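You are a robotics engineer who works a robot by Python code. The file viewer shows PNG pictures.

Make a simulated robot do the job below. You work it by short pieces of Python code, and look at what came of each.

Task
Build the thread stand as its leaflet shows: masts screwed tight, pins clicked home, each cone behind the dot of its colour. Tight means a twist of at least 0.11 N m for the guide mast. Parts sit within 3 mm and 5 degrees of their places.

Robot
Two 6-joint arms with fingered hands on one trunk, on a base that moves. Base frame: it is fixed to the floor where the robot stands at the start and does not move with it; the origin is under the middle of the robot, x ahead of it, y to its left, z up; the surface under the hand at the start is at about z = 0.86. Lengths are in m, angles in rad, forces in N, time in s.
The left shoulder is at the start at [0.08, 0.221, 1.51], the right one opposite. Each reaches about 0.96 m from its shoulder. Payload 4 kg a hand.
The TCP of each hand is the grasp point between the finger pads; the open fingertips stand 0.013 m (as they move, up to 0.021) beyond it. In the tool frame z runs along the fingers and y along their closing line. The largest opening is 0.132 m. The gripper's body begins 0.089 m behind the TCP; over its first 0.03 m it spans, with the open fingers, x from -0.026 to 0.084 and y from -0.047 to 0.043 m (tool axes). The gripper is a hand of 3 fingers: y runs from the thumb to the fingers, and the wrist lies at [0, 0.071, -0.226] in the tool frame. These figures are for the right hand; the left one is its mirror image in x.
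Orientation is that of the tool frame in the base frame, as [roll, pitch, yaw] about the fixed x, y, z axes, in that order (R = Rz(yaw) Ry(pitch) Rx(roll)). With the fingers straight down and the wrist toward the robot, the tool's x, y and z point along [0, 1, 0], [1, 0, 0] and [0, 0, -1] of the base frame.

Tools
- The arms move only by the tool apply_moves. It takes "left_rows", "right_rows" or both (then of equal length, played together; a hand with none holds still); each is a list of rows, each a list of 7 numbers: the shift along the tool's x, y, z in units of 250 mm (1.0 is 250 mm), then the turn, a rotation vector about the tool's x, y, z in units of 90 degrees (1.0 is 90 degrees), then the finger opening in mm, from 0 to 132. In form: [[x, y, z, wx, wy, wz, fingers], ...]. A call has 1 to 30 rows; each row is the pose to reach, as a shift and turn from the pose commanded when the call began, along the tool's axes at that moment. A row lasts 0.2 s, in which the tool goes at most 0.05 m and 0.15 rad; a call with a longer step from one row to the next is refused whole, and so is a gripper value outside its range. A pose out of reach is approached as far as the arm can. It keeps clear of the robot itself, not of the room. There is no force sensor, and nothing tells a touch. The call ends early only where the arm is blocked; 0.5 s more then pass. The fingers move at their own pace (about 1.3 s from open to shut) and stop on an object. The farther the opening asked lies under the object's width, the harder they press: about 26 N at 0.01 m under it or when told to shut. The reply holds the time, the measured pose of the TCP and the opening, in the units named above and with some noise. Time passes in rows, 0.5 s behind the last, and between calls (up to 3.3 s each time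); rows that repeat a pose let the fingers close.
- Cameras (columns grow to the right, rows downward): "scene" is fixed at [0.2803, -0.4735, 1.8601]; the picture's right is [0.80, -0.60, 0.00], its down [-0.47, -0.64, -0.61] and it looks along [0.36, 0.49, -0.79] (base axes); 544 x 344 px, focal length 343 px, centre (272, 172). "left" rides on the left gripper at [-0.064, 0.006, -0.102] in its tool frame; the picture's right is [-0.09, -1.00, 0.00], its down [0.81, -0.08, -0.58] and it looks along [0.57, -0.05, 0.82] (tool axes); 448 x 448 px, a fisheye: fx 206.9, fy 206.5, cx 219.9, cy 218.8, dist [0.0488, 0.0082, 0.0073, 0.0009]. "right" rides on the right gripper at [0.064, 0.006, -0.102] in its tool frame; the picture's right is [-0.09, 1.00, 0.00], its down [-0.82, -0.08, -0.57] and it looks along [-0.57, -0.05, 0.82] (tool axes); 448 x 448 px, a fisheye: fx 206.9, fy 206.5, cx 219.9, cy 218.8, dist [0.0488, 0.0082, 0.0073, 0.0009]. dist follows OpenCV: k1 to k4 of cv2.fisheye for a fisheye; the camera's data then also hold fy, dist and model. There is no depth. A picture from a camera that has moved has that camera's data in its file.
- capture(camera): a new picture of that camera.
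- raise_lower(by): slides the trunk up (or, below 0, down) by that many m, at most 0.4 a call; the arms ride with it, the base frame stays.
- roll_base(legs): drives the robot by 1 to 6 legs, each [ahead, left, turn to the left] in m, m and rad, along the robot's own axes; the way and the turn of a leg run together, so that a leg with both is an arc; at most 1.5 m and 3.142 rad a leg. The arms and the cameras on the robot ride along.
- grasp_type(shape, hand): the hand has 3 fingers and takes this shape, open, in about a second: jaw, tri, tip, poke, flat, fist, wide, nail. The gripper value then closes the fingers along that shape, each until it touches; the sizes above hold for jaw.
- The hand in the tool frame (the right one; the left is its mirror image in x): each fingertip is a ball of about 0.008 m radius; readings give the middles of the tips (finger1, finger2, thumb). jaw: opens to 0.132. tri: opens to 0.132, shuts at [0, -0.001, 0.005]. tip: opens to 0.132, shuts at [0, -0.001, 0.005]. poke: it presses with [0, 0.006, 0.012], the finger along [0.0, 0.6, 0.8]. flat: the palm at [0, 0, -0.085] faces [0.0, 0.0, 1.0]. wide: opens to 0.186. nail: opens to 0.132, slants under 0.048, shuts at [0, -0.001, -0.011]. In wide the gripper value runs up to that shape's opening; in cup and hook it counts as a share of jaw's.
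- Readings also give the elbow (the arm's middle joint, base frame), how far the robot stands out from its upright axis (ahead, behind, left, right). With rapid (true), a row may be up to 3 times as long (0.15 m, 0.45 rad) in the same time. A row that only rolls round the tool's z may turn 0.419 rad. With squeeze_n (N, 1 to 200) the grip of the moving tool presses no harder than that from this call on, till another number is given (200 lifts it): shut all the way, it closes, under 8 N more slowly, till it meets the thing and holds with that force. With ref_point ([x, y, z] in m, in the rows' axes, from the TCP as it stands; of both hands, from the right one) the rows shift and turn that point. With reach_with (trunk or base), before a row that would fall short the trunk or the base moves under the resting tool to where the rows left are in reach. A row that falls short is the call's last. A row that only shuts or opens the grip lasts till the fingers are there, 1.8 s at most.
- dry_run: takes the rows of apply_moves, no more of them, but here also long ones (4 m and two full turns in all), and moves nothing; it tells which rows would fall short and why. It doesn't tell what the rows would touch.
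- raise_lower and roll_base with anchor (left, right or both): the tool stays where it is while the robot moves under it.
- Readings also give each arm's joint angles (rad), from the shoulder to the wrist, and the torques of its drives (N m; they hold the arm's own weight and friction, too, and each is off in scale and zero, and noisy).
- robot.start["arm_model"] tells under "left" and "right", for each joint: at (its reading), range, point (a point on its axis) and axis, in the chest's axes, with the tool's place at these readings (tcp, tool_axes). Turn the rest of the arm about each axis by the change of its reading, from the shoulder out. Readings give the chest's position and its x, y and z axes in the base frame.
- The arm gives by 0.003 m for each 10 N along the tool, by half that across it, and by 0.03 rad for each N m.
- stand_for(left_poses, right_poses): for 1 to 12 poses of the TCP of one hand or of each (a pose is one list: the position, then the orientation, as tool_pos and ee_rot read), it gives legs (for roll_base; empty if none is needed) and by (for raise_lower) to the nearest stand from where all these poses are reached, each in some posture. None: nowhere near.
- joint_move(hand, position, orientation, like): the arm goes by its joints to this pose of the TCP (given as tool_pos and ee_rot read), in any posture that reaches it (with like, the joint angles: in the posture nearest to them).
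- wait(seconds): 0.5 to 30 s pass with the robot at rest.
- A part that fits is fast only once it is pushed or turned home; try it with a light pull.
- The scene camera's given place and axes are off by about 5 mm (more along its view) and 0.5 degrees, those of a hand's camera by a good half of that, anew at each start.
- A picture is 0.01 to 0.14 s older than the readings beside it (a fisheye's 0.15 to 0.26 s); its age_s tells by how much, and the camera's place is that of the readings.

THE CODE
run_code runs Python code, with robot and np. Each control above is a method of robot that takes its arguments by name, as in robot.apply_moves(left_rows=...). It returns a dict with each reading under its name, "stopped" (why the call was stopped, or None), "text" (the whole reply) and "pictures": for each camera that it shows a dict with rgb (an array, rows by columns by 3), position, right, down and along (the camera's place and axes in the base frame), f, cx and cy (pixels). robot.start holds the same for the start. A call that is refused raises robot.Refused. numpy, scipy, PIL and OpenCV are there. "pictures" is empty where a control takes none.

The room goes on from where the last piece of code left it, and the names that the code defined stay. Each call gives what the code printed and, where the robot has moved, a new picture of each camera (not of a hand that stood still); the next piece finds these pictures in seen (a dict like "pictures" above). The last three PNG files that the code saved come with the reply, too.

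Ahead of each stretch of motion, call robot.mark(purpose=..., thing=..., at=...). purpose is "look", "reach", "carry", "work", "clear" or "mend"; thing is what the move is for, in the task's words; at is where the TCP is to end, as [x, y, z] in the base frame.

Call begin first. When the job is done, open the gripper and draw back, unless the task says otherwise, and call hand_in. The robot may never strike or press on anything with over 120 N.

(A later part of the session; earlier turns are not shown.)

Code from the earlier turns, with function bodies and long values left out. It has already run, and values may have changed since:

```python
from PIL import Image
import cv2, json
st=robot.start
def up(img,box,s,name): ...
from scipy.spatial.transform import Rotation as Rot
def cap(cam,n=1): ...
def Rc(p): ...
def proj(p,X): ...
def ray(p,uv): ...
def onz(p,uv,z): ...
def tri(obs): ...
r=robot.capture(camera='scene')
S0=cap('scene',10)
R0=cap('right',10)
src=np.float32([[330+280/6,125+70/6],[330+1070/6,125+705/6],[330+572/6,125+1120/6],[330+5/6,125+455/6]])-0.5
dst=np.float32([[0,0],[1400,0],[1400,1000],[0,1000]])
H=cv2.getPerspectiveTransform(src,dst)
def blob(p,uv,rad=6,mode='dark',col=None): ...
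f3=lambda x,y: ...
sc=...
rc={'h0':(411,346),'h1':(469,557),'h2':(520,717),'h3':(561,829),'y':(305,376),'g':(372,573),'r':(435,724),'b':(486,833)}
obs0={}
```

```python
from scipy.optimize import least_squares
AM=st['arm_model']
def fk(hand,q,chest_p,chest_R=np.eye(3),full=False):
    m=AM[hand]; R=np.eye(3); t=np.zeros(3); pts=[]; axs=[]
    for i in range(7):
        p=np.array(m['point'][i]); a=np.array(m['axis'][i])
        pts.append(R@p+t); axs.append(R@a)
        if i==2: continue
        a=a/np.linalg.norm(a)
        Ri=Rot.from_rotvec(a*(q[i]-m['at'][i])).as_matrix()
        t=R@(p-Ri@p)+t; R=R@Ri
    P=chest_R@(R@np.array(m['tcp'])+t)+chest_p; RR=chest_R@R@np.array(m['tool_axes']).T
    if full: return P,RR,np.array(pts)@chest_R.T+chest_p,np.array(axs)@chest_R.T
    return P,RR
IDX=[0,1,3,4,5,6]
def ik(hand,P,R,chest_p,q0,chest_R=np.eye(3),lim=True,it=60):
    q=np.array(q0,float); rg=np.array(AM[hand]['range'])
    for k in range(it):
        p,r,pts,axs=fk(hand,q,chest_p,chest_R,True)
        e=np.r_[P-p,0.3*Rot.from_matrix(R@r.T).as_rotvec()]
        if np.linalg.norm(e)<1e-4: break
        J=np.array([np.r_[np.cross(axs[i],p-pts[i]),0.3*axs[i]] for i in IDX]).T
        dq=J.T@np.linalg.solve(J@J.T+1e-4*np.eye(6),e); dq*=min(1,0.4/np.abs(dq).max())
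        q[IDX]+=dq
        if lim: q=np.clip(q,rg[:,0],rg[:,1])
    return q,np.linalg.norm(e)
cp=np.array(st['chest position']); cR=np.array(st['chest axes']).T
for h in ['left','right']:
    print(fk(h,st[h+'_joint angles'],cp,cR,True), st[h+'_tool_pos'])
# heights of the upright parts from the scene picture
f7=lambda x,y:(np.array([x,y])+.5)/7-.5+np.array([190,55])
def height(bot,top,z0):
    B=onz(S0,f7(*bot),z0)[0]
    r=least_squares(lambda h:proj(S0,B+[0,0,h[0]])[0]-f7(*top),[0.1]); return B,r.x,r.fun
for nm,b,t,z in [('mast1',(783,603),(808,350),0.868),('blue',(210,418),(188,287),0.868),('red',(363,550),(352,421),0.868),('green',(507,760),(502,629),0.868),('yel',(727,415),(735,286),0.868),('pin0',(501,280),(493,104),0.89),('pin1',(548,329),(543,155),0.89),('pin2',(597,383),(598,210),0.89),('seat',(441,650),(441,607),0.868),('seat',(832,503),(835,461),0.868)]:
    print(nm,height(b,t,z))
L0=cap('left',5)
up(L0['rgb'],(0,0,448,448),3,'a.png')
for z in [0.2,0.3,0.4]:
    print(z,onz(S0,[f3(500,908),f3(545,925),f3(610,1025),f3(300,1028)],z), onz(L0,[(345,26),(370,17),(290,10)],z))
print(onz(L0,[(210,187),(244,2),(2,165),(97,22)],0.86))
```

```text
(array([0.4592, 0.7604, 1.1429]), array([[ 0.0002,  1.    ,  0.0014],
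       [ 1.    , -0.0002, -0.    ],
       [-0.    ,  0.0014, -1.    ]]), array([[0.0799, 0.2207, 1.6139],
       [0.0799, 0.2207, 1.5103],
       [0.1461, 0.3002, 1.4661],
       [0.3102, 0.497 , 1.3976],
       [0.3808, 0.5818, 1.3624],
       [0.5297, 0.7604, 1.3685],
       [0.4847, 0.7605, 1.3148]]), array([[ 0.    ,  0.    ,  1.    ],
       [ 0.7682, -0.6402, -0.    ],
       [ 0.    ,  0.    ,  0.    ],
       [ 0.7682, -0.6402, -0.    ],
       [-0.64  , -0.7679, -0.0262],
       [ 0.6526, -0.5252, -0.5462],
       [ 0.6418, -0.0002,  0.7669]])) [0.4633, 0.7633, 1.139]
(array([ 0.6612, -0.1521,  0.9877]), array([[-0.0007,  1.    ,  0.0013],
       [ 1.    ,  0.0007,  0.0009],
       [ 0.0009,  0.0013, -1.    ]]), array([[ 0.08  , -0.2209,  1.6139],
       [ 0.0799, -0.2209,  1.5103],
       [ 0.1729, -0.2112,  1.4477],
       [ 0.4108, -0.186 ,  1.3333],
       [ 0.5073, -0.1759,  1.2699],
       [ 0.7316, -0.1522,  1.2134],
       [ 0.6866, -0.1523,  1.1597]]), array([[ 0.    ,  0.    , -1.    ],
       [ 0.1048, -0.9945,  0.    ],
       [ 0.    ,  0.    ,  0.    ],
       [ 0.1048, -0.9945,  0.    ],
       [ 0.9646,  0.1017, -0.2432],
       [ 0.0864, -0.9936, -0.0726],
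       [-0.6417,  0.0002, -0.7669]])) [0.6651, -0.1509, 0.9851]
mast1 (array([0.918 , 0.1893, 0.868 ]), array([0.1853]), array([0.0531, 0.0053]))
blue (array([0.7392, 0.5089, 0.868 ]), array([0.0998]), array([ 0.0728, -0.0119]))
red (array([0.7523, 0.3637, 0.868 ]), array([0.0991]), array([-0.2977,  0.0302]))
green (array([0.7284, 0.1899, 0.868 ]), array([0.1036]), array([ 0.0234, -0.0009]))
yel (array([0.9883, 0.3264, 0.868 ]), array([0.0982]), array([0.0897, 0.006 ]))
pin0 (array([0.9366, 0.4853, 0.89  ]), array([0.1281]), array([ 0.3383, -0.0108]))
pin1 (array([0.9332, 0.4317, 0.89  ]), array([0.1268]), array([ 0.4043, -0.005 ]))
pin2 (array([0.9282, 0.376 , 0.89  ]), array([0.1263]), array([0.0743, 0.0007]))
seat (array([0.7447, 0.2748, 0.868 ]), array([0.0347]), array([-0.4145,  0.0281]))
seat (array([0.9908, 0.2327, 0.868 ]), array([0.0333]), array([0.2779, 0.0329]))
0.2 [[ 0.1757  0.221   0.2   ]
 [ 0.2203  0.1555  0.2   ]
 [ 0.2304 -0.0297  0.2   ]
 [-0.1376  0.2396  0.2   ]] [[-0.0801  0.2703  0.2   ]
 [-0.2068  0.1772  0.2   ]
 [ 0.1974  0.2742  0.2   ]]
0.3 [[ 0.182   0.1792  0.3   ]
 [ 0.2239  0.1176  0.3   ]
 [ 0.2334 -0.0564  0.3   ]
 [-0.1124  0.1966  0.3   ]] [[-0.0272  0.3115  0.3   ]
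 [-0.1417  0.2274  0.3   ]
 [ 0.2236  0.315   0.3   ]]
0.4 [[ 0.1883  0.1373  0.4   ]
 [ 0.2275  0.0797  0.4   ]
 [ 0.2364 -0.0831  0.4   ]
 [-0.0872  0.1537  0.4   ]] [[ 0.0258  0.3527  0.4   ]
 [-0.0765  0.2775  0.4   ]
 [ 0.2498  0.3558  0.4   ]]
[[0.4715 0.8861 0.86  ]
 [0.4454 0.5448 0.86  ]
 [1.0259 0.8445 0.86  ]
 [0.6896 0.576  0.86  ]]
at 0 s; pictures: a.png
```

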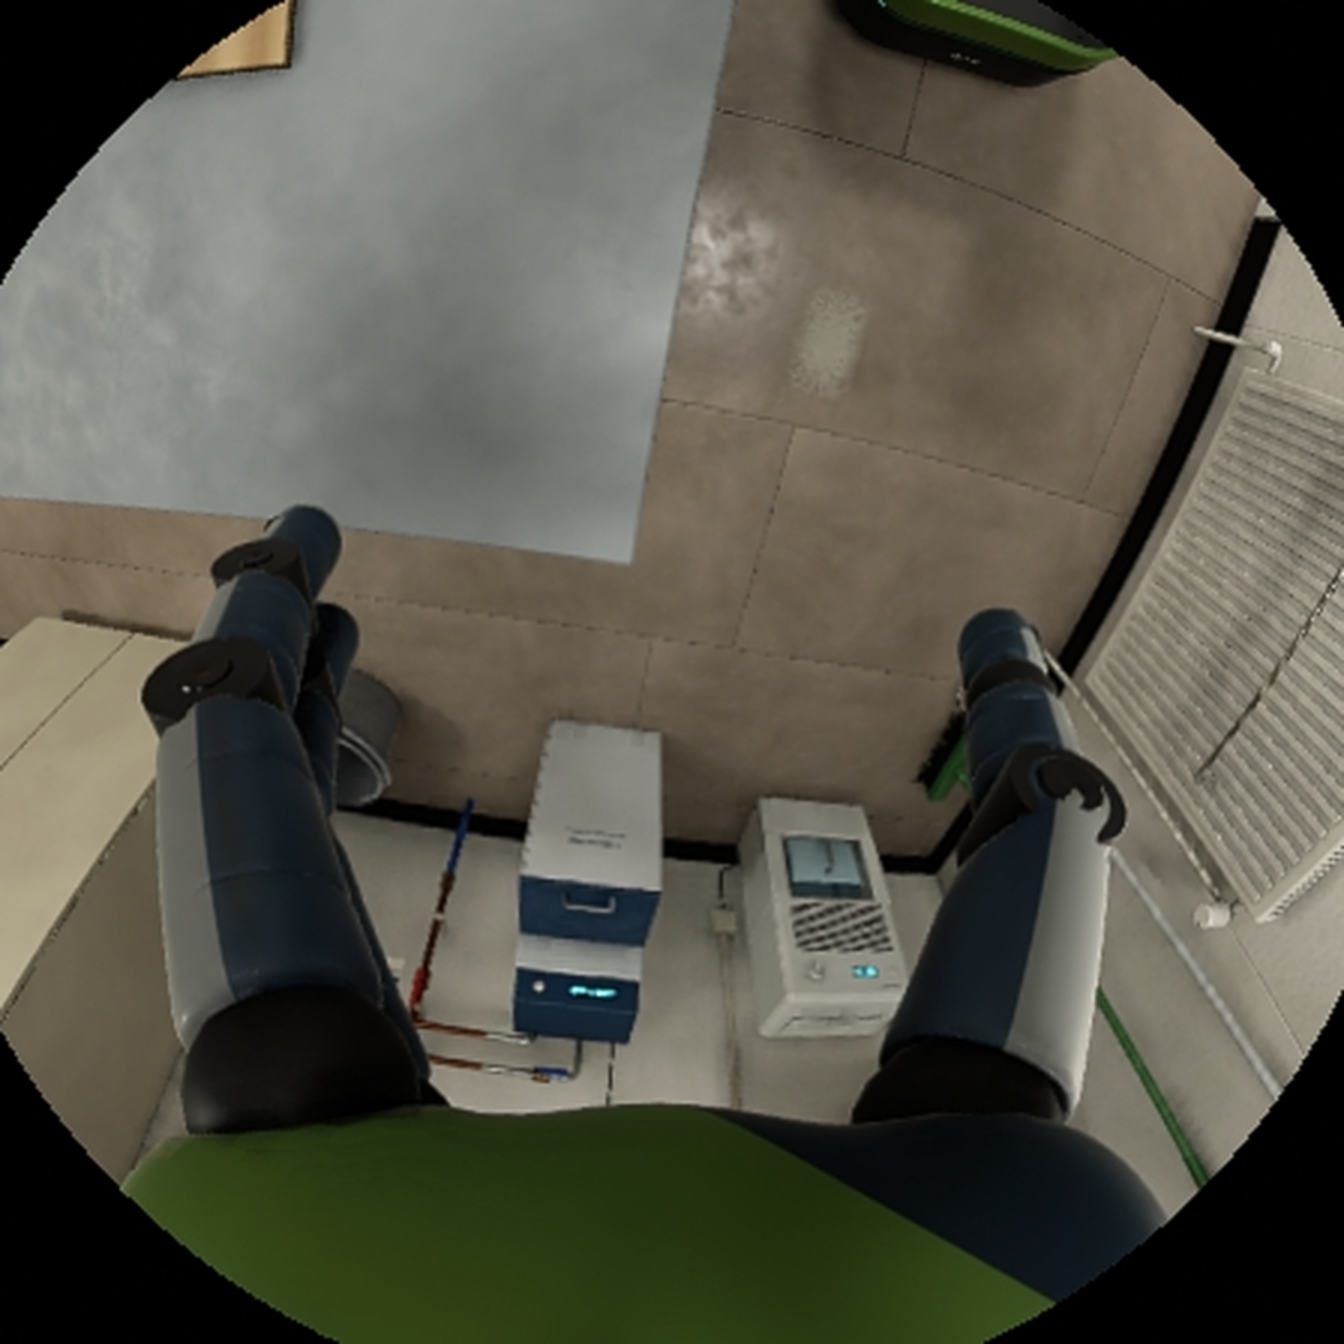

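```python
def ori(az,tilt,roll=0):
    """fingers lean toward azimuth az (deg) by tilt from straight down; roll=0: tool y to the left of az (left camera on top)"""
    R0_=np.array([[-1,0,0],[0,1,0],[0,0,-1]],float).T
    return Rot.from_euler('z',az,degrees=True).as_matrix()@Rot.from_euler('y',-tilt,degrees=True).as_matrix()@R0_@Rot.from_euler('z',roll,degrees=True).as_matrix()
print(ori(-90,0))
def sweep(hand,P,chest,azs,q0):
    out=[];q=np.array(q0)
    for az in azs:
        q,e=ik(hand,np.array(P),ori(az,0),np.array(chest),q)
        out.append((az,q.copy(),e))
    return out
qL=st['left_joint angles']; qR=st['right_joint angles']
for chest in [(0.125,0,1.51),(0.125,0,1.40),(0.125,-0.12,1.45)]:
  for nm,P in [('stud1',(0.653,-0.035,1.04)),('stud2',(0.667,-0.401,1.04)),('mast1',(0.918,0.189,1.035)),('mast2',(0.91,0.087,1.035))]:
    print(chest,nm)
    o=sweep('left',P,chest,range(-120,130,20),qL)
    print('  L',' '.join(f"{a}:{'ok' if e<1e-3 else '--'}({q[3]:.1f},{q[4]:.1f},{q[5]:.1f},{q[6]:.1f})" for a,q,e in o))
    o=sweep('right',P,chest,range(-60,-310,-20),qR)
    print('  R',' '.join(f"{a}:{'ok' if e<1e-3 else '--'}({q[3]:.1f},{q[4]:.1f},{q[5]:.1f},{q[6]:.1f})" for a,q,e in o))
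```

```text
.5,-2.0,0.8) -120:--(1.5,0.7,-2.0,1.2) -140:--(1.5,0.8,-2.0,1.5) -160:ok(1.6,0.8,-1.9,1.8) -180:ok(1.7,0.7,-1.7,2.0) -200:ok(1.8,0.5,-1.6,2.3) -220:ok(1.8,0.3,-1.4,2.6) -240:ok(1.9,0.1,-1.3,3.0) -260:--(1.9,-0.2,-1.4,3.0) -280:--(1.8,-0.4,-1.5,3.0) -300:--(1.7,-0.6,-1.6,3.0)
(0.125, 0, 1.51) stud2
  L -120:--(0.5,0.2,-2.0,0.4) -100:--(0.5,0.4,-2.0,0.7) -80:--(0.5,0.5,-1.8,1.1) -60:--(0.5,0.6,-1.6,1.4) -40:--(0.5,0.6,-1.4,1.6) -20:--(0.5,0.6,-1.2,1.9) 0:--(0.5,0.5,-1.0,2.3) 20:--(0.5,0.2,-0.8,2.7) 40:--(0.5,-0.0,-0.8,3.0) 60:--(0.0,-0.4,-0.6,3.0) 80:--(0.2,-0.6,-0.9,3.0) 100:--(0.4,-0.6,-1.2,3.0) 120:--(0.4,-0.7,-1.4,3.0)
  R -60:--(1.4,-0.7,-2.0,-1.1) -80:--(1.4,-0.5,-2.0,-0.8) -100:--(1.4,-0.2,-2.0,-0.3) -120:--(1.4,0.2,-2.0,0.2) -140:--(1.4,0.5,-2.0,0.7) -160:--(1.4,0.6,-2.0,1.1) -180:--(1.5,0.7,-2.0,1.4) -200:ok(1.6,0.8,-2.0,1.7) -220:ok(1.7,0.7,-1.8,2.0) -240:ok(1.7,0.6,-1.6,2.3) -260:ok(1.8,0.4,-1.4,2.6) -280:ok(1.8,0.1,-1.3,2.9) -300:--(1.8,-0.1,-1.3,3.0)
(0.125, 0, 1.51) mast1
  L -120:--(0.0,-0.3,-1.8,-0.4) -100:--(0.0,-0.1,-1.8,-0.1) -80:--(0.0,0.1,-1.8,0.2) -60:--(0.0,0.3,-1.8,0.5) -40:--(0.0,0.5,-1.7,0.8) -20:--(0.0,0.6,-1.6,1.1) 0:--(0.0,0.7,-1.4,1.3) 20:--(0.0,0.7,-1.1,1.6) 40:ok(0.0,0.7,-0.9,1.9) 60:--(0.5,0.4,-0.9,-3.0) 80:--(0.7,0.1,-0.9,-3.0) 100:ok(0.7,-0.2,-0.9,-2.8) 120:ok(0.6,-0.5,-1.0,-2.4)
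  R -60:--(0.4,-0.0,-2.0,0.0) -80:--(0.4,0.2,-2.0,0.3) -100:--(0.4,0.3,-2.0,0.7) -120:--(0.4,0.5,-1.9,1.0) -140:--(0.4,0.6,-1.7,1.3) -160:--(0.4,0.6,-1.4,1.6) -180:--(0.4,0.6,-1.2,1.9) -200:--(0.4,0.4,-1.0,2.3) -220:--(0.4,0.2,-0.8,2.7) -240:--(0.4,0.0,-0.8,3.0) -260:--(0.4,-0.2,-0.8,3.0) -280:--(0.4,-0.4,-0.9,3.0) -300:--(0.4,-0.6,-1.1,3.0)
(0.125, 0, 1.51) mast2
  L -120:--(0.2,-0.2,-1.9,-0.3) -100:--(0.2,0.0,-1.9,0.0) -80:--(0.2,0.2,-1.9,0.3) -60:--(0.2,0.4,-1.8,0.6) -40:--(0.2,0.5,-1.7,0.9) -20:--(0.2,0.6,-1.5,1.2) 0:--(0.2,0.7,-1.3,1.5) 20:--(0.1,0.7,-1.1,1.7) 40:--(0.5,0.9,-1.9,-3.0) 60:--(0.5,0.3,-0.9,-3.0) 80:--(0.7,-0.0,-0.9,-3.0) 100:ok(0.7,-0.3,-0.9,-2.6) 120:ok(0.5,-0.6,-1.0,-2.2)
  R -60:--(0.4,-0.1,-2.0,-0.1) -80:--(0.4,0.1,-2.0,0.2) -100:--(0.4,0.3,-2.0,0.6) -120:--(0.4,0.5,-1.9,0.9) -140:--(0.4,0.6,-1.7,1.2) -160:--(0.4,0.6,-1.5,1.5) -180:--(0.4,0.6,-1.3,1.8) -200:--(0.4,0.5,-1.0,2.1) -220:--(0.4,0.4,-0.9,2.5) -240:--(0.4,0.1,-0.8,3.0) -260:--(0.4,-0.2,-0.8,3.0) -280:--(0.1,-0.6,-0.7,3.0) -300:--(0.4,-0.6,-1.1,3.0)
(0.125, 0, 1.4) stud1
  L -120:--(1.8,-0.1,-2.0,-0.1) -100:--(1.5,0.6,-2.0,0.8) -80:--(1.5,0.8,-2.0,1.2) -60:--(1.5,0.9,-2.0,1.5) -40:--(1.6,0.9,-2.0,1.8) -20:--(1.7,0.8,-2.0,2.0) 0:ok(1.8,0.7,-1.9,2.3) 20:ok(1.9,0.5,-1.7,2.6) 40:ok(1.9,0.3,-1.6,2.8) 60:--(1.9,0.0,-1.6,3.0) 80:--(1.9,-0.2,-1.6,3.0) 100:--(1.8,-0.5,-1.7,3.0) 120:--(1.7,-0.6,-1.8,3.0)
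  R -60:--(1.7,-0.7,-2.0,-0.6) -80:--(1.7,0.7,-2.0,0.7) -100:--(1.6,0.9,-2.0,1.2) -120:--(1.6,0.9,-2.0,1.5) -140:--(1.7,0.9,-2.0,1.7) -160:--(1.8,0.9,-2.0,2.0) -180:ok(1.9,0.7,-2.0,2.2) -200:ok(1.9,0.6,-1.8,2.5) -220:ok(2.0,0.3,-1.7,2.7) -240:--(2.0,0.1,-1.7,3.0) -260:--(2.0,-0.2,-1.7,3.0) -280:--(2.0,-0.4,-1.7,3.0) -300:--(1.9,-0.6,-1.8,3.0)
(0.125, 0, 1.4) stud2
  L -120:--(0.0,0.2,-1.8,0.4) -100:--(0.0,0.4,-1.8,0.7) -80:--(0.0,0.5,-1.8,1.0) -60:--(0.0,0.6,-1.6,1.3) -40:--(0.0,0.7,-1.3,1.6) -20:--(0.0,0.7,-1.1,1.9) 0:--(0.2,0.5,-1.0,2.3) 20:ok(0.2,0.3,-0.8,2.7) 40:--(0.1,-0.1,-0.7,3.0) 60:--(0.5,-0.3,-1.0,3.0) 80:--(0.2,-0.6,-1.0,3.0) 100:--(0.4,-0.6,-1.3,3.0) 120:--(0.4,-0.7,-1.5,3.0)
  R -60:--(1.6,-0.9,-2.0,-1.4) -80:--(1.5,-0.8,-2.0,-1.1) -100:--(1.7,-0.6,-2.0,-0.7) -120:--(1.7,0.6,-2.0,0.6) -140:--(1.5,0.8,-2.0,1.1) -160:--(1.6,0.9,-2.0,1.4) -180:--(1.6,0.9,-2.0,1.7) -200:--(1.7,0.9,-2.0,1.9) -220:ok(1.8,0.8,-2.0,2.2) -240:ok(1.9,0.6,-1.8,2.4) -260:ok(2.0,0.4,-1.7,2.7) -280:ok(2.0,0.1,-1.6,3.0) -300:--(2.0,-0.1,-1.6,3.0)
(0.125, 0, 1.4) mast1
  L -120:--(0.0,-0.3,-1.9,-0.5) -100:--(0.0,-0.1,-1.9,-0.1) -80:--(0.0,0.1,-1.9,0.2) -60:--(0.0,0.3,-1.9,0.5) -40:--(0.0,0.5,-1.8,0.9) -20:--(0.0,0.6,-1.7,1.1) 0:--(0.1,0.7,-1.5,1.5) 20:--(0.5,0.6,-1.5,-3.0) 40:--(0.3,0.6,-1.2,-3.0) 60:--(0.8,0.4,-1.2,-3.0) 80:--(1.0,0.1,-1.2,-3.0) 100:ok(1.0,-0.2,-1.2,-2.9) 120:ok(0.9,-0.4,-1.3,-2.5)
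  R -60:--(0.4,-0.0,-2.0,-0.0) -80:--(0.4,0.2,-2.0,0.4) -100:--(0.4,0.4,-2.0,0.7) -120:--(0.4,0.5,-2.0,1.0) -140:--(0.4,0.6,-1.8,1.4) -160:--(0.4,0.6,-1.5,1.7) -180:--(0.4,0.6,-1.3,2.0) -200:--(0.4,0.5,-1.1,2.3) -220:--(0.4,0.3,-1.0,2.7) -240:--(0.4,0.0,-0.9,3.0) -260:--(0.4,-0.2,-1.0,3.0) -280:--(0.4,-0.4,-1.1,3.0) -300:--(0.4,-0.6,-1.2,3.0)
(0.125, 0, 1.4) mast2
  L -120:--(0.4,-0.2,-2.0,-0.4) -100:--(0.4,0.0,-2.0,0.0) -80:--(0.4,0.2,-2.0,0.4) -60:--(0.4,0.4,-2.0,0.8) -40:--(0.4,0.6,-2.0,1.1) -20:--(0.4,0.7,-1.8,1.4) 0:--(0.3,0.7,-1.5,1.6) 20:ok(0.7,0.6,-1.4,2.0) 40:ok(0.9,0.5,-1.3,2.4) 60:ok(1.0,0.3,-1.2,2.8) 80:--(1.0,-0.0,-1.2,3.0) 100:--(0.9,-0.3,-1.2,3.0) 120:--(0.4,-0.5,-1.1,3.0)
  R -60:--(0.4,-0.1,-2.0,-0.1) -80:--(0.4,0.1,-2.0,0.3) -100:--(0.4,0.3,-2.0,0.6) -120:--(0.4,0.5,-2.0,1.0) -140:--(0.4,0.6,-1.8,1.3) -160:--(0.4,0.7,-1.6,1.6) -180:--(0.4,0.6,-1.4,1.9) -200:--(0.4,0.5,-1.2,2.2) -220:--(0.1,0.4,-0.8,2.5) -240:ok(0.0,0.1,-0.7,3.0) -260:--(0.2,-0.2,-0.8,3.0) -280:--(0.5,-0.4,-1.1,3.0) -300:--(0.5,-0.6,-1.2,3.0)
(0.125, -0.12, 1.45) stud1
  L -120:--(1.7,-0.5,-2.0,-0.6) -100:--(1.8,0.4,-2.0,0.4) -80:--(1.6,0.7,-2.0,0.9) -60:--(1.6,0.8,-2.0,1.3) -40:--(1.7,0.9,-2.0,1.6) -20:--(1.8,0.8,-2.0,1.8) 0:ok(1.8,0.8,-1.9,2.1) 20:ok(1.9,0.6,-1.8,2.3) 40:ok(2.0,0.4,-1.6,2.6) 60:ok(2.0,0.2,-1.5,2.9) 80:--(2.0,-0.1,-1.5,3.0) 100:--(2.0,-0.3,-1.6,3.0) 120:--(1.9,-0.5,-1.7,3.0)
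  R -60:--(1.3,0.1,-2.0,0.1) -80:--(1.2,0.4,-2.0,0.7) -100:--(1.3,0.7,-2.0,1.1) -120:--(1.3,0.8,-2.0,1.4) -140:--(1.4,0.8,-2.0,1.7) -160:ok(1.5,0.7,-1.9,2.0) -180:ok(1.6,0.6,-1.7,2.3) -200:ok(1.7,0.4,-1.6,2.6) -220:ok(1.8,0.2,-1.5,2.9) -240:--(1.8,-0.1,-1.4,3.0) -260:--(1.7,-0.3,-1.5,3.0) -280:--(1.6,-0.5,-1.6,3.0) -300:--(1.4,-0.7,-1.7,3.0)
(0.125, -0.12, 1.45) stud2
  L -120:--(0.0,0.2,-1.9,0.3) -100:--(0.0,0.4,-1.9,0.6) -80:--(0.0,0.5,-1.8,0.9) -60:--(0.1,0.7,-1.6,1.2) -40:--(0.6,0.6,-1.6,-3.0) -20:--(0.6,0.6,-1.4,-3.0) 0:--(0.8,0.5,-1.3,-3.0) 20:--(1.1,0.3,-1.2,-3.0) 40:--(1.2,0.0,-1.2,-3.0) 60:ok(1.1,-0.2,-1.2,-2.8) 80:ok(1.1,-0.4,-1.3,-2.4) 100:ok(0.9,-0.6,-1.4,-2.1) 120:ok(0.7,-0.7,-1.6,-1.7)
  R -60:--(1.6,-0.8,-2.0,-1.1) -80:--(1.7,-0.6,-2.0,-0.7) -100:--(1.9,0.2,-2.0,0.2) -120:--(1.7,0.6,-2.0,0.8) -140:--(1.6,0.8,-2.0,1.2) -160:--(1.7,0.9,-2.0,1.5) -180:--(1.8,0.8,-2.0,1.8) -200:ok(1.8,0.8,-2.0,2.0) -220:ok(1.9,0.6,-1.8,2.3) -240:ok(2.0,0.5,-1.6,2.6) -260:ok(2.0,0.2,-1.6,2.9) -280:--(2.0,-0.0,-1.5,3.0) -300:--(2.0,-0.3,-1.6,3.0)
(0.125, -0.12, 1.45) mast1
  L -120:--(0.4,-0.4,-2.0,-0.7) -100:--(0.4,-0.2,-2.0,-0.3) -80:--(0.4,0.0,-2.0,0.1) -60:--(0.4,0.2,-2.0,0.4) -40:--(0.4,0.4,-2.0,0.8) -20:--(0.4,0.6,-1.9,1.1) 0:--(0.4,0.7,-1.7,1.4) 20:--(0.4,0.7,-1.5,1.6) 40:ok(0.5,0.6,-1.3,1.9) 60:ok(0.7,0.5,-1.2,2.4) 80:ok(0.9,0.2,-1.1,2.8) 100:--(0.9,-0.0,-1.1,3.0) 120:--(0.7,-0.3,-1.1,3.0)
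  R -60:--(0.4,0.1,-2.0,0.1) -80:--(0.4,0.2,-2.0,0.5) -100:--(0.4,0.4,-2.0,0.8) -120:--(0.4,0.5,-1.9,1.1) -140:--(0.4,0.6,-1.6,1.4) -160:--(0.4,0.6,-1.4,1.8) -180:--(0.4,0.5,-1.2,2.1) -200:--(0.4,0.3,-1.0,2.5) -220:--(0.4,0.1,-0.9,2.9) -240:--(0.4,-0.1,-0.8,3.0) -260:--(0.4,-0.3,-0.9,3.0) -280:--(0.4,-0.5,-1.0,3.0) -300:--(0.4,-0.6,-1.2,3.0)
(0.125, -0.12, 1.45) mast2
  L -120:--(0.0,-0.3,-1.8,-0.5) -100:--(0.0,-0.1,-1.8,-0.2) -80:--(0.0,0.1,-1.8,0.2) -60:--(0.0,0.3,-1.8,0.5) -40:--(0.0,0.5,-1.8,0.8) -20:--(0.0,0.6,-1.6,1.1) 0:--(0.0,0.7,-1.4,1.4) 20:--(0.4,0.6,-1.7,-3.0) 40:--(0.4,0.6,-1.2,-3.0) 60:--(0.8,0.4,-1.1,-3.0) 80:--(1.0,0.1,-1.1,-3.0) 100:ok(1.0,-0.1,-1.1,-2.9) 120:ok(0.9,-0.4,-1.2,-2.5)
  R -60:--(0.4,0.0,-2.0,0.0) -80:--(0.4,0.2,-2.0,0.4) -100:--(0.4,0.4,-2.0,0.7) -120:--(0.4,0.5,-1.9,1.0) -140:--(0.4,0.6,-1.7,1.4) -160:--(0.4,0.6,-1.5,1.7) -180:--(0.4,0.6,-1.2,2.0) -200:--(0.4,0.4,-1.0,2.3) -220:--(0.4,0.2,-0.9,2.7) -240:--(0.4,-0.0,-0.8,3.0) -260:--(0.4,-0.3,-0.9,3.0) -280:--(0.4,-0.5,-1.0,3.0) -300:--(0.4,-0.6,-1.2,3.0)
at 0 s; pictures: none, as the robot has not moved
```

```python
# closed form IK (ideal geometry from the arm model)
def geom(h):
    P,R,pts,axs=fk(h,AM[h]['at'],cp,cR,True)
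    return dict(sh=pts[1]-cp,L1=np.linalg.norm(pts[3]-pts[1]),L2=np.linalg.norm(pts[5]-pts[3]),pts=pts,axs=axs,R=R,w=R.T@(pts[5]-P),a7=R.T@axs[6])
G={h:geom(h) for h in ['left','right']}
for h in G: print({k:G[h][k] for k in['sh','L1','L2','w','a7']})
def rz(a): return Rot.from_euler('z',a).as_matrix()
def aik(h,P,R,base,cz):
    """base=(x,y,heading), cz chest height -> q (unflipped wrist), reach margin"""
    g=G[h]; at=AM[h]['at']; Rb=rz(base[2]); sh=np.array([base[0],base[1],0])+Rb@np.array([0.080,0.221 if h=='left' else -0.221,cz])
    W=P+R@np.array([0,0.071,-0.226]); d=Rb.T@(W-sh); D=np.linalg.norm(d); L1,L2=g['L1'],g['L2']
    def arm(d):
        D=min(np.linalg.norm(d),L1+L2-1e-6); b=np.arctan2(d[1],d[0]); pit=np.arctan2(-d[2],np.hypot(d[0],d[1]))
        a1=np.arccos((L1**2+D**2-L2**2)/(2*L1*D)); a2=np.arccos((L2**2+D**2-L1**2)/(2*L2*D))
        return b,pit+a1,a1+a2
    b,p1,el=arm(d); b0,p10,el0=arm(g['pts'][5]-g['pts'][1])
    s=1 if h=='left' else -1
    q=np.array(at,float); q[0]+=s*(b-b0); q[1]-=(p1-p10); q[3]+=el-el0
    Rf=rz(b)@Rot.from_euler('y',p1-el).as_matrix()@Rot.from_euler('y',-(p10-el0)).as_matrix()@rz(-b0)
    Dl=Rf.T@Rb.T@R@g['R'].T   # = R5 R6 R7 about the start axes
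    a5,a6,a7=g['axs'][4],g['axs'][5],g['axs'][6]
    t=Dl@a7; bend=np.arccos(np.clip(-a5@t*(1 if h=='left' else -1)*1,-1,1)) if False else None
    c0=np.arccos(np.clip(a5@a7,-1,1)); c=np.arccos(np.clip(a5@t,-1,1))
    sg=np.sign(np.cross(a5,a7)@a6); d6=sg*(c-c0)
    R6=Rot.from_rotvec(a6/np.linalg.norm(a6)*d6).as_matrix(); u=R6@a7
    n5=a5/np.linalg.norm(a5); up_=u-n5*(n5@u); tp=t-n5*(n5@t); d5=np.arctan2(np.cross(up_,tp)@n5,up_@tp)
    R7=(Rot.from_rotvec(n5*d5).as_matrix()@R6).T@Dl; d7=Rot.from_matrix(R7).as_rotvec()@a7/np.linalg.norm(a7)
    wr=lambda a:(a+np.pi)%(2*np.pi)-np.pi
    q[4]=wr(at[4]+d5); q[5]=at[5]+d6; q[6]=wr(at[6]+d7)
    elb=sh+Rb@rz(b)@np.array([np.cos(p1),0,-np.sin(p1)])*L1
    return q,L1+L2-D,elb
for h in G:
    print(aik(h,np.array(st[h+'_tool_pos']),Rot.from_euler('xyz',st[h+'_ee_rot']).as_matrix(),(0,0,0),1.51))
q,m,e=aik('left',np.array([0.65,-0.03,1.04]),ori(10,20),(0.125,0,0),1.5); print(q,fk('left',q,cp+[0.125,0,-0.01],cR),ori(10,20))
q,m,e=aik('right',np.array([0.65,-0.3,1.04]),ori(10,20,180),(0.125,0,0),1.5); print(q,fk('right',q,cp+[0.125,0,-0.01],cR),ori(10,20,180))
def okq(h,q,m,mg=0.04):
    rg=np.array(AM[h]['range']); return m>0.004 and all(rg[i,0]+mg<q[i]<rg[i,1]-mg for i in IDX)
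def ranges(h,P,base,cz,tilt=0):
    azs=np.arange(-360,200,2) ; out=[]; cur=None
    azs=np.arange(-180,180,2)
    for a in azs:
        q,m,e=aik(h,np.array(P),ori(a,tilt),base,cz); o=okq(h,q,m)
        if o and cur is None: cur=a
        if not o and cur is not None: out.append((int(cur),int(a-2))); cur=None
    if cur is not None: out.append((int(cur),180))
    return out
for base in [(0.125,0.06,0),(0.13,0.10,0)]:
  for cz in [1.40,1.45,1.51,1.58]:
    print(base,cz,'L pick1',ranges('left',(0.918,0.189,1.015),base,cz),'L stud1',ranges('left',(0.653,-0.035,1.025),base,cz),'R pick2',ranges('right',(0.91,0.087,1.015),base,cz),'R stud2',ranges('right',(0.667,-0.401,1.025),base,cz))
```

```text
{'sh': array([0.0746, 0.2181, 0.0001]), 'L1': np.float64(0.37692442761995726), 'L2': np.float64(0.3440788004733224), 'w': array([-0.    ,  0.0708, -0.2256]), 'a7': array([-0.    ,  0.6428, -0.7661])}
{'sh': array([ 0.0746, -0.2235,  0.0001]), 'L1': np.float64(0.376944730542193), 'L2': np.float64(0.3441222018983958), 'w': array([-0.    ,  0.0707, -0.2256]), 'a7': array([-0.    , -0.6428,  0.7661])}
(array([ 0.8738,  1.2662,  0.    ,  0.2149, -0.5517, -1.9235, -0.9497]), np.float64(-0.0019704889971799977), array([0.317 , 0.504 , 1.4338]))
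(array([-0.1068,  1.0431,  0.    ,  0.2143,  0.0732, -1.9535,  0.1097]), np.float64(-0.0037063468955672585), array([ 0.4212, -0.1844,  1.3539]))
[-0.4994  0.1228  0.      1.9145  0.3544 -1.3517  2.1634] (array([ 0.6499, -0.03  ,  1.0408]), array([[-0.9254, -0.1737,  0.3369],
       [-0.1632,  0.9848,  0.0594],
       [-0.3421, -0.    , -0.9397]])) [[-0.9254 -0.1736  0.3368]
 [-0.1632  0.9848  0.0594]
 [-0.342   0.     -0.9397]]
[ 0.4026  0.1433  0.      1.888   0.8603 -2.0235  1.2648] (array([ 0.6498, -0.3003,  1.0406]), array([[ 0.9254,  0.1737,  0.3368],
       [ 0.1632, -0.9848,  0.0594],
       [ 0.342 , -0.    , -0.9397]])) [[ 0.9254  0.1736  0.3368]
 [ 0.1632 -0.9848  0.0594]
 [ 0.342   0.     -0.9397]]
(0.125, 0.06, 0) 1.4 L pick1 [(12, 72), (92, 152)] L stud1 [(-24, 42), (68, 134)] R pick2 [(66, 100), (118, 154)] R stud2 [(-12, 50), (76, 138)]
(0.125, 0.06, 0) 1.45 L pick1 [(24, 74), (92, 142)] L stud1 [(-34, 44), (66, 144)] R pick2 [(82, 102), (118, 138)] R stud2 [(-22, 52), (74, 148)]
(0.125, 0.06, 0) 1.51 L pick1 [(46, 74), (90, 120)] L stud1 [(-46, 44), (64, 156)] R pick2 [] R stud2 [(-34, 52), (72, 160)]
(0.125, 0.06, 0) 1.58 L pick1 [] L stud1 [(-68, 46), (64, 180)] R pick2 [] R stud2 [(-52, 54), (72, 176)]
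(0.13, 0.1, 0) 1.4 L pick1 [(10, 70), (90, 148)] L stud1 [(-32, 40), (64, 134)] R pick2 [(46, 96), (116, 168)] R stud2 [(-20, 46), (72, 136)]
(0.13, 0.1, 0) 1.45 L pick1 [(22, 70), (88, 138)] L stud1 [(-42, 40), (62, 144)] R pick2 [(58, 98), (116, 154)] R stud2 [(-28, 48), (70, 146)]
(0.13, 0.1, 0) 1.51 L pick1 [(44, 72), (88, 116)] L stud1 [(-54, 42), (62, 156)] R pick2 [(86, 100), (114, 128)] R stud2 [(-40, 48), (68, 158)]
(0.13, 0.1, 0) 1.58 L pick1 [] L stud1 [(-180, -172), (-84, 42), (60, 180)] R pick2 [] R stud2 [(-60, 50), (68, 176)]
at 0 s; pictures: none, as the robot has not moved
```

```python
ps=[robot.capture(camera='right')['pictures']['right'] for i in range(5)]
print(np.array([np.r_[p['position'],p['along']] for p in ps]))
print(np.std([p['rgb'].astype(float) for p in ps],0).mean())
print([m for m in dir(robot) if not m.startswith('_')])
# ---- motion helpers
from scipy.spatial.transform import Slerp
CMD={h:(np.array(st[h+'_tool_pos']),Rot.from_euler('xyz',st[h+'_ee_rot']).as_matrix()) for h in ['left','right']}
GR={'left':132,'right':132}
LAST=dict(st)
def meas(h,r=None):
    r=r or LAST
    return np.array(r[h+'_tool_pos']),Rot.from_euler('xyz',r[h+'_ee_rot']).as_matrix()
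def torows(h,poses):
    P0,R0_=CMD[h]; rows=[]
    for P,R,g in poses:
        rows.append([*map(float,R0_.T@(P-P0)/0.25),*map(float,Rot.from_matrix(R0_.T@R).as_rotvec()/(np.pi/2)),float(g)])
    return rows
def basepose(): return tuple(LAST['robot x, y, heading'])
def chestz(): return LAST['chest position'][2]
def fkb(h,q,base,cz):
    Rb=rz(base[2]); return fk(h,q,np.array([base[0],base[1],0])+Rb@np.array([0.0053,0.0026,cz]),Rb@cR)
def steps(poses,h):
    P,R=CMD[h]; o=[]
    for p,r,g in poses:
        o.append((np.linalg.norm(p-P),np.linalg.norm(Rot.from_matrix(R.T@r).as_rotvec()))); P,R=p,r
    return np.array(o)
def check(h,poses,base=None,cz=None,show=True):
    base=base or basepose(); cz=cz or chestz(); bad=0
    for i,(p,r,g) in enumerate(poses):
        q,m,e=aik(h,p,r,base,cz); o=okq(h,q,m,0.02); bad+=not o
        if show or not o: print(i,p.round(3),q.round(2),round(m,3),'elb',e.round(2),'' if o else 'BAD')
    print(h,'rows',len(poses),'bad',bad,'max step',steps(poses,h).max(0))
B1=(0.13,0.10,0)
for nm,h,P,R in [('Lhover','left',(0.90,0.19,1.15),ori(40,8)),('Lhover','left',(0.88,0.27,1.17),ori(20,20)),('Lpick','left',(0.918,0.189,1.025),ori(50,0)),('Rhover','right',(0.60,-0.21,0.95),ori(90,0)),('Rpress','right',(0.60,-0.21,0.885),ori(90,0))]:
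    print(nm,aik(h,np.array(P),R,B1,1.51))
```

```text
[[ 0.6699 -0.0852  1.0876 -0.0539 -0.5736 -0.8174]
 [ 0.6699 -0.0852  1.0876 -0.0539 -0.5736 -0.8174]
 [ 0.6699 -0.0852  1.0876 -0.0539 -0.5736 -0.8174]
 [ 0.6699 -0.0852  1.0876 -0.0539 -0.5736 -0.8174]
 [ 0.6699 -0.0852  1.0876 -0.0539 -0.5736 -0.8174]]
2.1214349571596554
['Refused', 'start']
Lhover (array([-0.1548,  0.8076,  0.    ,  1.1553,  0.359 , -1.3465,  2.4048]), np.float64(0.07861866390379557), array([0.5037, 0.2752, 1.2782]))
Lhover (array([-0.0187,  0.6635,  0.    ,  1.4511,  0.5304, -1.5362,  1.9529]), np.float64(0.1337837976145524), array([0.4708, 0.3161, 1.2379]))
Lpick (array([-0.1314,  0.9163,  0.    ,  0.5873,  0.4428, -0.9366,  2.4141]), np.float64(0.012662529763283747), array([0.5279, 0.279 , 1.3118]))
Rhover (array([ 0.272 , -0.1281,  0.    ,  1.9337,  0.192 , -1.1331,  2.8489]), np.float64(0.25070749541396764), array([ 0.2001, -0.1182,  1.1332]))
Rpress (array([ 0.272 , -0.1333,  0.    ,  1.7495,  0.2145, -0.9476,  2.8046]), np.float64(0.20252763788327177), array([ 0.1982, -0.1177,  1.1333]))
at 0 s; pictures: none, as the robot has not moved
```

```python
def ease(n,a=0.2):
    t=(np.arange(n)+0.5)/n; v=np.clip(np.minimum(t,1-t)/a,0,1); v=0.25+0.75*v; s=np.cumsum(v); return s/s[-1]
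def jpath(h,goal,n,g1,q0=None,base=None,cz=None,via=None):
    base=base or basepose(); cz=cz or chestz(); P0,R0_=CMD[h]
    q0=np.array(LAST[h+'_joint angles']) if q0 is None else q0
    q1,m,e=aik(h,goal[0],goal[1],base,cz)
    pa,ra=fkb(h,q0,base,cz); pb,rb=fkb(h,q1,base,cz)
    ea=Rot.from_matrix(R0_@ra.T).as_rotvec(); eb=Rot.from_matrix(goal[1]@rb.T).as_rotvec()
    out=[]
    for s in ease(n):
        q=q0+(q1-q0)*s
        if via is not None: q=q+np.array(via)*np.sin(np.pi*s)
        p,r=fkb(h,q,base,cz)
        u,_,vt=np.linalg.svd(r); r=u@vt
        p=p+(P0-pa)*(1-s)+(goal[0]-pb)*s; r=Rot.from_rotvec(ea*(1-s)+eb*s).as_matrix()@r
        out.append((p,r,GR[h]+(g1-GR[h])*s))
    out[-1]=(goal[0],goal[1],g1)
    return out
off=np.array([0.13,0.10,0])
pl=jpath('left',(np.array([0.88,0.26,1.18])-off,ori(25,18)),28,132)
pr=jpath('right',(np.array([0.608,-0.20,0.95])-off,ori(90,0)),28,75)
check('left',pl); check('right',pr)
print(robot.dry_run(left_rows=torows('left',pl),right_rows=torows('right',pr))['text'])
```

```text
0 [0.474 0.762 1.138] [ 0.86  1.27  0.    0.21 -0.54 -1.91 -0.91] -0.003 elb [0.32 0.5  1.43] BAD
1 [0.488 0.761 1.137] [ 0.84  1.27  0.    0.21 -0.52 -1.89 -0.85] -0.002 elb [0.32 0.5  1.43] BAD
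2 [0.507 0.758 1.136] [ 0.82  1.27  0.    0.21 -0.49 -1.87 -0.77] -0.0 elb [0.33 0.49 1.43] BAD
3 [0.53  0.753 1.135] [ 0.79  1.21  0.    0.34 -0.47 -1.89 -0.7 ] 0.001 elb [0.33 0.48 1.41] BAD
4 [0.557 0.746 1.136] [ 0.76  1.17  0.    0.42 -0.44 -1.89 -0.61] 0.004 elb [0.34 0.47 1.4 ] BAD
5 [0.586 0.736 1.138] [ 0.72  1.14  0.    0.49 -0.4  -1.89 -0.49] 0.007 elb [0.35 0.46 1.39] 
6 [0.614 0.723 1.141] [ 0.68  1.11  0.    0.55 -0.35 -1.87 -0.36] 0.01 elb [0.35 0.44 1.38] 
7 [0.64  0.709 1.144] [ 0.65  1.08  0.    0.61 -0.31 -1.86 -0.24] 0.014 elb [0.36 0.43 1.37] 
8 [0.664 0.692 1.148] [ 0.61  1.06  0.    0.66 -0.27 -1.84 -0.11] 0.018 elb [0.36 0.42 1.36] 
9 [0.687 0.674 1.153] [ 0.57  1.03  0.    0.71 -0.22 -1.83  0.01] 0.022 elb [0.37 0.4  1.35] 
10 [0.707 0.653 1.157] [ 0.53  1.01  0.    0.76 -0.18 -1.81  0.14] 0.027 elb [0.37 0.39 1.34] 
11 [0.724 0.631 1.161] [ 0.49  0.99  0.    0.81 -0.14 -1.79  0.27] 0.032 elb [0.37 0.38 1.33] 
12 [0.74  0.607 1.165] [ 0.45  0.96  0.    0.86 -0.09 -1.78  0.4 ] 0.037 elb [0.38 0.37 1.33] 
13 [0.753 0.581 1.169] [ 0.42  0.94  0.    0.91 -0.05 -1.76  0.52] 0.043 elb [0.38 0.35 1.32] 
14 [0.764 0.553 1.171] [ 0.38  0.92  0.    0.95 -0.   -1.74  0.65] 0.049 elb [0.38 0.34 1.31] 
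15 [0.773 0.524 1.173] [ 0.34  0.9   0.    1.    0.04 -1.72  0.78] 0.055 elb [0.38 0.33 1.31] 
16 [0.78  0.493 1.175] [ 0.3   0.88  0.    1.05  0.08 -1.7   0.91] 0.062 elb [0.38 0.31 1.3 ] 
17 [0.785 0.461 1.175] [ 0.26  0.85  0.    1.09  0.13 -1.68  1.04] 0.068 elb [0.38 0.3  1.29] 
18 [0.788 0.427 1.176] [ 0.22  0.83  0.    1.14  0.17 -1.66  1.17] 0.075 elb [0.38 0.29 1.29] 
19 [0.789 0.392 1.176] [ 0.18  0.81  0.    1.18  0.22 -1.65  1.3 ] 0.083 elb [0.37 0.28 1.28] 
20 [0.788 0.355 1.175] [ 0.15  0.79  0.    1.23  0.26 -1.63  1.43] 0.09 elb [0.37 0.26 1.27] 
21 [0.784 0.317 1.175] [ 0.11  0.77  0.    1.27  0.31 -1.61  1.56] 0.098 elb [0.37 0.25 1.27] 
22 [0.779 0.279 1.175] [ 0.07  0.75  0.    1.31  0.35 -1.59  1.69] 0.106 elb [0.36 0.24 1.26] 
23 [0.773 0.245 1.176] [ 0.04  0.73  0.    1.35  0.39 -1.57  1.8 ] 0.114 elb [0.36 0.23 1.26] 
24 [0.766 0.216 1.177] [ 0.01  0.72  0.    1.38  0.42 -1.56  1.89] 0.12 elb [0.35 0.22 1.25] 
25 [0.76  0.192 1.178] [-0.02  0.71  0.    1.41  0.45 -1.54  1.97] 0.125 elb [0.35 0.22 1.25] 
26 [0.754 0.173 1.179] [-0.03  0.7   0.    1.43  0.47 -1.54  2.03] 0.129 elb [0.35 0.21 1.25] 
27 [0.75 0.16 1.18] [-0.05  0.69  0.    1.44  0.48 -1.53  2.07] 0.132 elb [0.35 0.21 1.25] 
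left rows 28 bad 5 max step [0.0389 0.1102]
0 [ 0.668 -0.156  0.981] [-0.1   1.04  0.    0.21  0.08 -1.93  0.15] -0.003 elb [ 0.42 -0.19  1.35] BAD
1 [ 0.671 -0.164  0.976] [-0.1   1.03  0.    0.21  0.08 -1.9   0.2 ] -0.002 elb [ 0.42 -0.19  1.35] BAD
2 [ 0.674 -0.174  0.969] [-0.09  1.02  0.    0.21  0.08 -1.86  0.26] -0.0 elb [ 0.42 -0.19  1.35] BAD
3 [ 0.677 -0.187  0.962] [-0.08  0.95  0.    0.35  0.08 -1.88  0.35] 0.002 elb [ 0.41 -0.2   1.32] BAD
4 [ 0.68  -0.202  0.955] [-0.06  0.89  0.    0.45  0.09 -1.86  0.45] 0.005 elb [ 0.39 -0.2   1.3 ] 
5 [ 0.68  -0.219  0.947] [-0.05  0.83  0.    0.54  0.09 -1.84  0.57] 0.009 elb [ 0.38 -0.21  1.29] 
6 [ 0.679 -0.235  0.941] [-0.04  0.78  0.    0.62  0.09 -1.81  0.69] 0.015 elb [ 0.37 -0.21  1.27] 
7 [ 0.675 -0.251  0.936] [-0.02  0.73  0.    0.69  0.1  -1.78  0.8 ] 0.021 elb [ 0.36 -0.22  1.26] 
8 [ 0.669 -0.266  0.931] [-0.01  0.68  0.    0.77  0.1  -1.74  0.92] 0.027 elb [ 0.35 -0.22  1.24] 
9 [ 0.661 -0.279  0.927] [ 0.01  0.63  0.    0.84  0.1  -1.71  1.04] 0.035 elb [ 0.33 -0.22  1.23] 
10 [ 0.652 -0.292  0.924] [ 0.02  0.58  0.    0.91  0.11 -1.67  1.15] 0.043 elb [ 0.32 -0.23  1.22] 
11 [ 0.641 -0.302  0.921] [ 0.04  0.54  0.    0.98  0.11 -1.64  1.27] 0.052 elb [ 0.3  -0.23  1.21] 
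12 [ 0.629 -0.312  0.919] [ 0.05  0.49  0.    1.05  0.12 -1.6   1.39] 0.062 elb [ 0.29 -0.23  1.2 ] 
13 [ 0.616 -0.319  0.917] [ 0.06  0.44  0.    1.12  0.12 -1.57  1.5 ] 0.073 elb [ 0.27 -0.23  1.19] 
14 [ 0.602 -0.325  0.915] [ 0.08  0.39  0.    1.19  0.12 -1.53  1.62] 0.084 elb [ 0.26 -0.24  1.18] 
15 [ 0.588 -0.33   0.914] [ 0.09  0.35  0.    1.25  0.13 -1.49  1.74] 0.096 elb [ 0.24 -0.24  1.17] 
16 [ 0.574 -0.332  0.913] [ 0.11  0.3   0.    1.32  0.13 -1.46  1.85] 0.108 elb [ 0.23 -0.24  1.16] 
17 [ 0.56  -0.333  0.913] [ 0.12  0.25  0.    1.39  0.13 -1.42  1.97] 0.121 elb [ 0.21 -0.24  1.16] 
18 [ 0.546 -0.333  0.913] [ 0.14  0.21  0.    1.46  0.14 -1.38  2.09] 0.135 elb [ 0.19 -0.24  1.15] 
19 [ 0.533 -0.331  0.915] [ 0.15  0.16  0.    1.52  0.14 -1.35  2.2 ] 0.15 elb [ 0.18 -0.24  1.15] 
20 [ 0.521 -0.328  0.917] [ 0.16  0.11  0.    1.59  0.15 -1.31  2.32] 0.165 elb [ 0.16 -0.24  1.14] 
21 [ 0.51  -0.324  0.921] [ 0.18  0.07  0.    1.66  0.15 -1.27  2.43] 0.181 elb [ 0.14 -0.23  1.14] 
22 [ 0.501 -0.319  0.926] [ 0.19  0.02  0.    1.73  0.15 -1.24  2.55] 0.197 elb [ 0.13 -0.23  1.14] 
23 [ 0.493 -0.314  0.931] [ 0.21 -0.02  0.    1.78  0.16 -1.2   2.65] 0.211 elb [ 0.11 -0.23  1.13] 
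24 [ 0.487 -0.309  0.937] [ 0.22 -0.05  0.    1.83  0.16 -1.18  2.73] 0.223 elb [ 0.1  -0.23  1.13] 
25 [ 0.483 -0.305  0.942] [ 0.22 -0.08  0.    1.87  0.16 -1.15  2.8 ] 0.234 elb [ 0.09 -0.22  1.13] 
26 [ 0.48  -0.302  0.947] [ 0.23 -0.1   0.    1.9   0.16 -1.14  2.85] 0.242 elb [ 0.08 -0.22  1.13] 
27 [ 0.478 -0.3    0.95 ] [ 0.24 -0.12  0.    1.92  0.17 -1.13  2.89] 0.247 elb [ 0.07 -0.22  1.13] 
right rows 28 bad 4 max step [0.0184 0.1414]
right hand would fall short: row 28 (row 28: joint 5 at its end (1 is at the shoulder); short by 0.004 m and 4.608 rad; another posture of the arm reaches the last pose; with reach_with the robot looks for a place from which the rows are in reach)
left fingertips at the last pose, as now bent (base frame): [[0.727, 0.229, 1.18], [0.707, 0.219, 1.173], [0.779, 0.089, 1.177]]
right fingertips at the last pose, as now bent (base frame): [[0.4, -0.313, 0.947], [0.4, -0.289, 0.947], [0.549, -0.301, 0.948]]
at 0 s; pictures: scene
```

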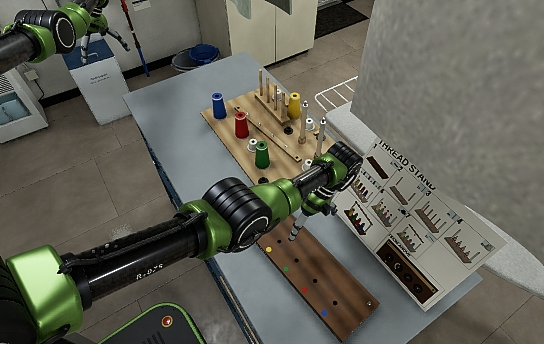

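```python
def torows(h,poses):
    P0,R0_=CMD[h]; rows=[]; prev=np.zeros(3)
    for P,R,g in poses:
        w=Rot.from_matrix(R0_.T@R).as_rotvec(); n=np.linalg.norm(w)
        if n>2.0:
            w2=w*(1-2*np.pi/n)
            if np.linalg.norm(w2-prev)<np.linalg.norm(w-prev): w=w2
        prev=w
        rows.append([*map(float,R0_.T@(P-P0)/0.25),*map(float,w/(np.pi/2)),float(np.clip(g,0,132))])
    return rows
LOG=[]; PICS=[]
def report(h):
    p,r=meas(h); P,R=CMD[h]
    print(h,'meas',p,'err mm',((p-P)*1000).round(1),'rot err mrad',(Rot.from_matrix(r@R.T).as_rotvec()*1000).round(1),'grip',LAST[h+'_grip_width'],'q',np.round(LAST[h+'_joint angles'],2),'tq',LAST[h+'_joint torques'])
def absorb(r,tag=''):
    global LAST
    LAST={**LAST,**{k:v for k,v in r.items() if k!='pictures'}}
    LOG.append(dict(tag=tag,r={k:v for k,v in r.items() if k!='pictures'},cmd={h:(CMD[h][0].copy(),CMD[h][1].copy()) for h in CMD},pics=r.get('pictures',{})))
def go(left=None,right=None,tag='',quiet=False,**kw):
    a={}
    if left: a['left_rows']=torows('left',left)
    if right: a['right_rows']=torows('right',right)
    r=robot.apply_moves(**a,**kw)
    for h,ps in (('left',left),('right',right)):
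        if ps: CMD[h]=(np.array(ps[-1][0]),np.array(ps[-1][1])); GR[h]=ps[-1][2]
    absorb(r,tag)
    if r['stopped']: print('STOPPED',r['stopped'],r['text'])
    if not quiet:
        for h,ps in (('left',left),('right',right)):
            if ps: report(h)
        print('t',r['clock'],'chest',r['chest position'])
    return r
pr2=[(np.array([p[0],p[1],max(p[2],0.985-0.035*s)]) if s<1 else p,r,g) for (p,r,g),s in zip(pr,ease(28))]
pr2=[(np.array([p[0],p[1],0.985-0.035*s]),r,g) for (p,r,g),s in zip(pr,ease(28))]
check('right',pr2,show=False)
t=robot.dry_run(left_rows=torows('left',pl),right_rows=torows('right',pr2))['text']; print(t)
if 'fall short' not in t or 'no row' in t.lower():
    robot.mark(purpose='reach',thing='first mast (left hand); base board, to steady it (right hand)',at=[0.918,0.189,1.025])
    r=go(pl,pr2,tag='first'); print(r['text']); print(r['pictures'].keys())
```

```text
0 [ 0.668 -0.156  0.985] [-0.1   1.04  0.    0.21  0.08 -1.93  0.15] -0.002 elb [ 0.42 -0.19  1.35] BAD
1 [ 0.671 -0.164  0.984] [-0.1   0.98  0.    0.33  0.08 -1.97  0.2 ] 0.001 elb [ 0.41 -0.19  1.33] BAD
2 [ 0.674 -0.174  0.983] [-0.09  0.93  0.    0.45  0.08 -2.    0.28] 0.005 elb [ 0.4  -0.19  1.32] BAD
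3 [ 0.677 -0.187  0.982] [-0.08  0.88  0.    0.55  0.09 -2.    0.36] 0.01 elb [ 0.39 -0.2   1.3 ] BAD
4 [ 0.68  -0.202  0.981] [-0.06  0.83  0.    0.64  0.09 -2.    0.47] 0.016 elb [ 0.38 -0.2   1.29] BAD
right rows 28 bad 5 max step [0.0169 0.1414]
right hand would fall short: row 3, 4, 5 (row 3: joint 5 at its end (1 is at the shoulder); short by 0.011 m and 0.087 rad; another posture of the arm reaches the last pose; with reach_with the robot looks for a place from which the rows are in reach)
left fingertips at the last pose, as now bent (base frame): [[0.727, 0.229, 1.18], [0.707, 0.219, 1.173], [0.779, 0.089, 1.177]]
right fingertips at the last pose, as now bent (base frame): [[0.4, -0.313, 0.947], [0.4, -0.289, 0.947], [0.549, -0.301, 0.948]]
at 0 s; pictures: scene
```

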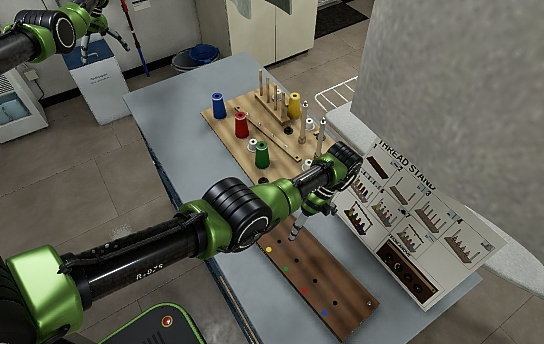

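```python
pr2=[(np.array([p[0],p[1],max(p[2],0.945)]),r,g) for (p,r,g) in pr]
check('right',pr2,show=False)
t=robot.dry_run(left_rows=torows('left',pl),right_rows=torows('right',pr2))['text']; print(t)
if 'would fall short' not in t:
    robot.mark(purpose='reach',thing='first mast (left hand); base board, to steady it (right hand)',at=[0.918,0.189,1.025])
    r=go(pl,pr2,tag='first'); print(r['text']); print(r['pictures'].keys())
```

```text
0 [ 0.668 -0.156  0.981] [-0.1   1.04  0.    0.21  0.08 -1.93  0.15] -0.003 elb [ 0.42 -0.19  1.35] BAD
1 [ 0.671 -0.164  0.976] [-0.1   1.03  0.    0.21  0.08 -1.9   0.2 ] -0.002 elb [ 0.42 -0.19  1.35] BAD
2 [ 0.674 -0.174  0.969] [-0.09  1.02  0.    0.21  0.08 -1.86  0.26] -0.0 elb [ 0.42 -0.19  1.35] BAD
3 [ 0.677 -0.187  0.962] [-0.08  0.95  0.    0.35  0.08 -1.88  0.35] 0.002 elb [ 0.41 -0.2   1.32] BAD
right rows 28 bad 4 max step [0.0184 0.1414]
every row is in reach
left fingertips at the last pose, as now bent (base frame): [[0.727, 0.229, 1.18], [0.707, 0.219, 1.173], [0.779, 0.089, 1.177]]
right fingertips at the last pose, as now bent (base frame): [[0.4, -0.313, 0.947], [0.4, -0.289, 0.947], [0.549, -0.301, 0.948]]
left meas [0.7474 0.1566 1.1806] err mm [-2.6 -3.4  0.6] rot err mrad [ 9.  -0.1 -2.1] grip 0.1319 q [-0.05  0.68  0.    1.48  0.47 -1.54  2.08] tq [-0.76, 27.5, -0.87, 6.51, 0.03, 0.39, -0.26]
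right meas [ 0.4737 -0.3022  0.9515] err mm [-4.3 -2.2  1.5] rot err mrad [-1.   1.6 -0.2] grip 0.0756 q [ 0.24 -0.13  0.    1.94  0.17 -1.13  2.88] tq [-0.47, 9.55, 2.67, 5.16, -0.28, 0.32, -0.25]
t 7.0 chest [0.0049, -0.0007, 1.5102]
clock: 7.0
left_tool_pos: [0.7474, 0.1566, 1.1806]
left_ee_rot: [3.133, 0.318, -2.71]
left_grip_width: 0.1319
left_shape: jaw
left_fingertips: [[-0.0123, 0.0746, 0.0053], [0.0121, 0.0739, 0.0055], [0.0003, -0.0742, 0.0047]]
left_joint angles: [-0.054, 0.677, 0.0, 1.475, 0.468, -1.543, 2.077]
left_joint torques: [-0.76, 27.5, -0.87, 6.51, 0.03, 0.39, -0.26]
left_elbow: [0.3429, 0.2063, 1.2412]
right_tool_pos: [0.4737, -0.3022, 0.9515]
right_ee_rot: [3.14, -0.001, -1.571]
right_grip_width: 0.0756
right_shape: jaw
right_fingertips: [[0.0122, 0.0455, 0.0057], [-0.012, 0.0466, 0.005], [0.0, -0.0469, 0.0046]]
right_joint angles: [0.244, -0.131, 0.0, 1.943, 0.173, -1.134, 2.88]
right_joint torques: [-0.47, 9.55, 2.67, 5.16, -0.28, 0.32, -0.25]
right_elbow: [0.0694, -0.2133, 1.1326]
left joints allow a turn about the tool's z of: [0.873, -0.873]
right joints allow a turn about the tool's z of: [0.0, -1.571]
trunk travel left (down, up): [-0.763, 0.077]
robot x, y, heading: [-0.0001, -0.0013, 0.002]
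stands out: [0.794, 0.29, 0.296, 0.39]
chest position: [0.0049, -0.0007, 1.5102]
chest axes: [[1.0, 0.0, -0.0026], [0.0, 1.0, 0.0002], [0.0026, -0.0002, 1.0]]
dict_keys([])
at 7 s; pictures: scene, right, left
```

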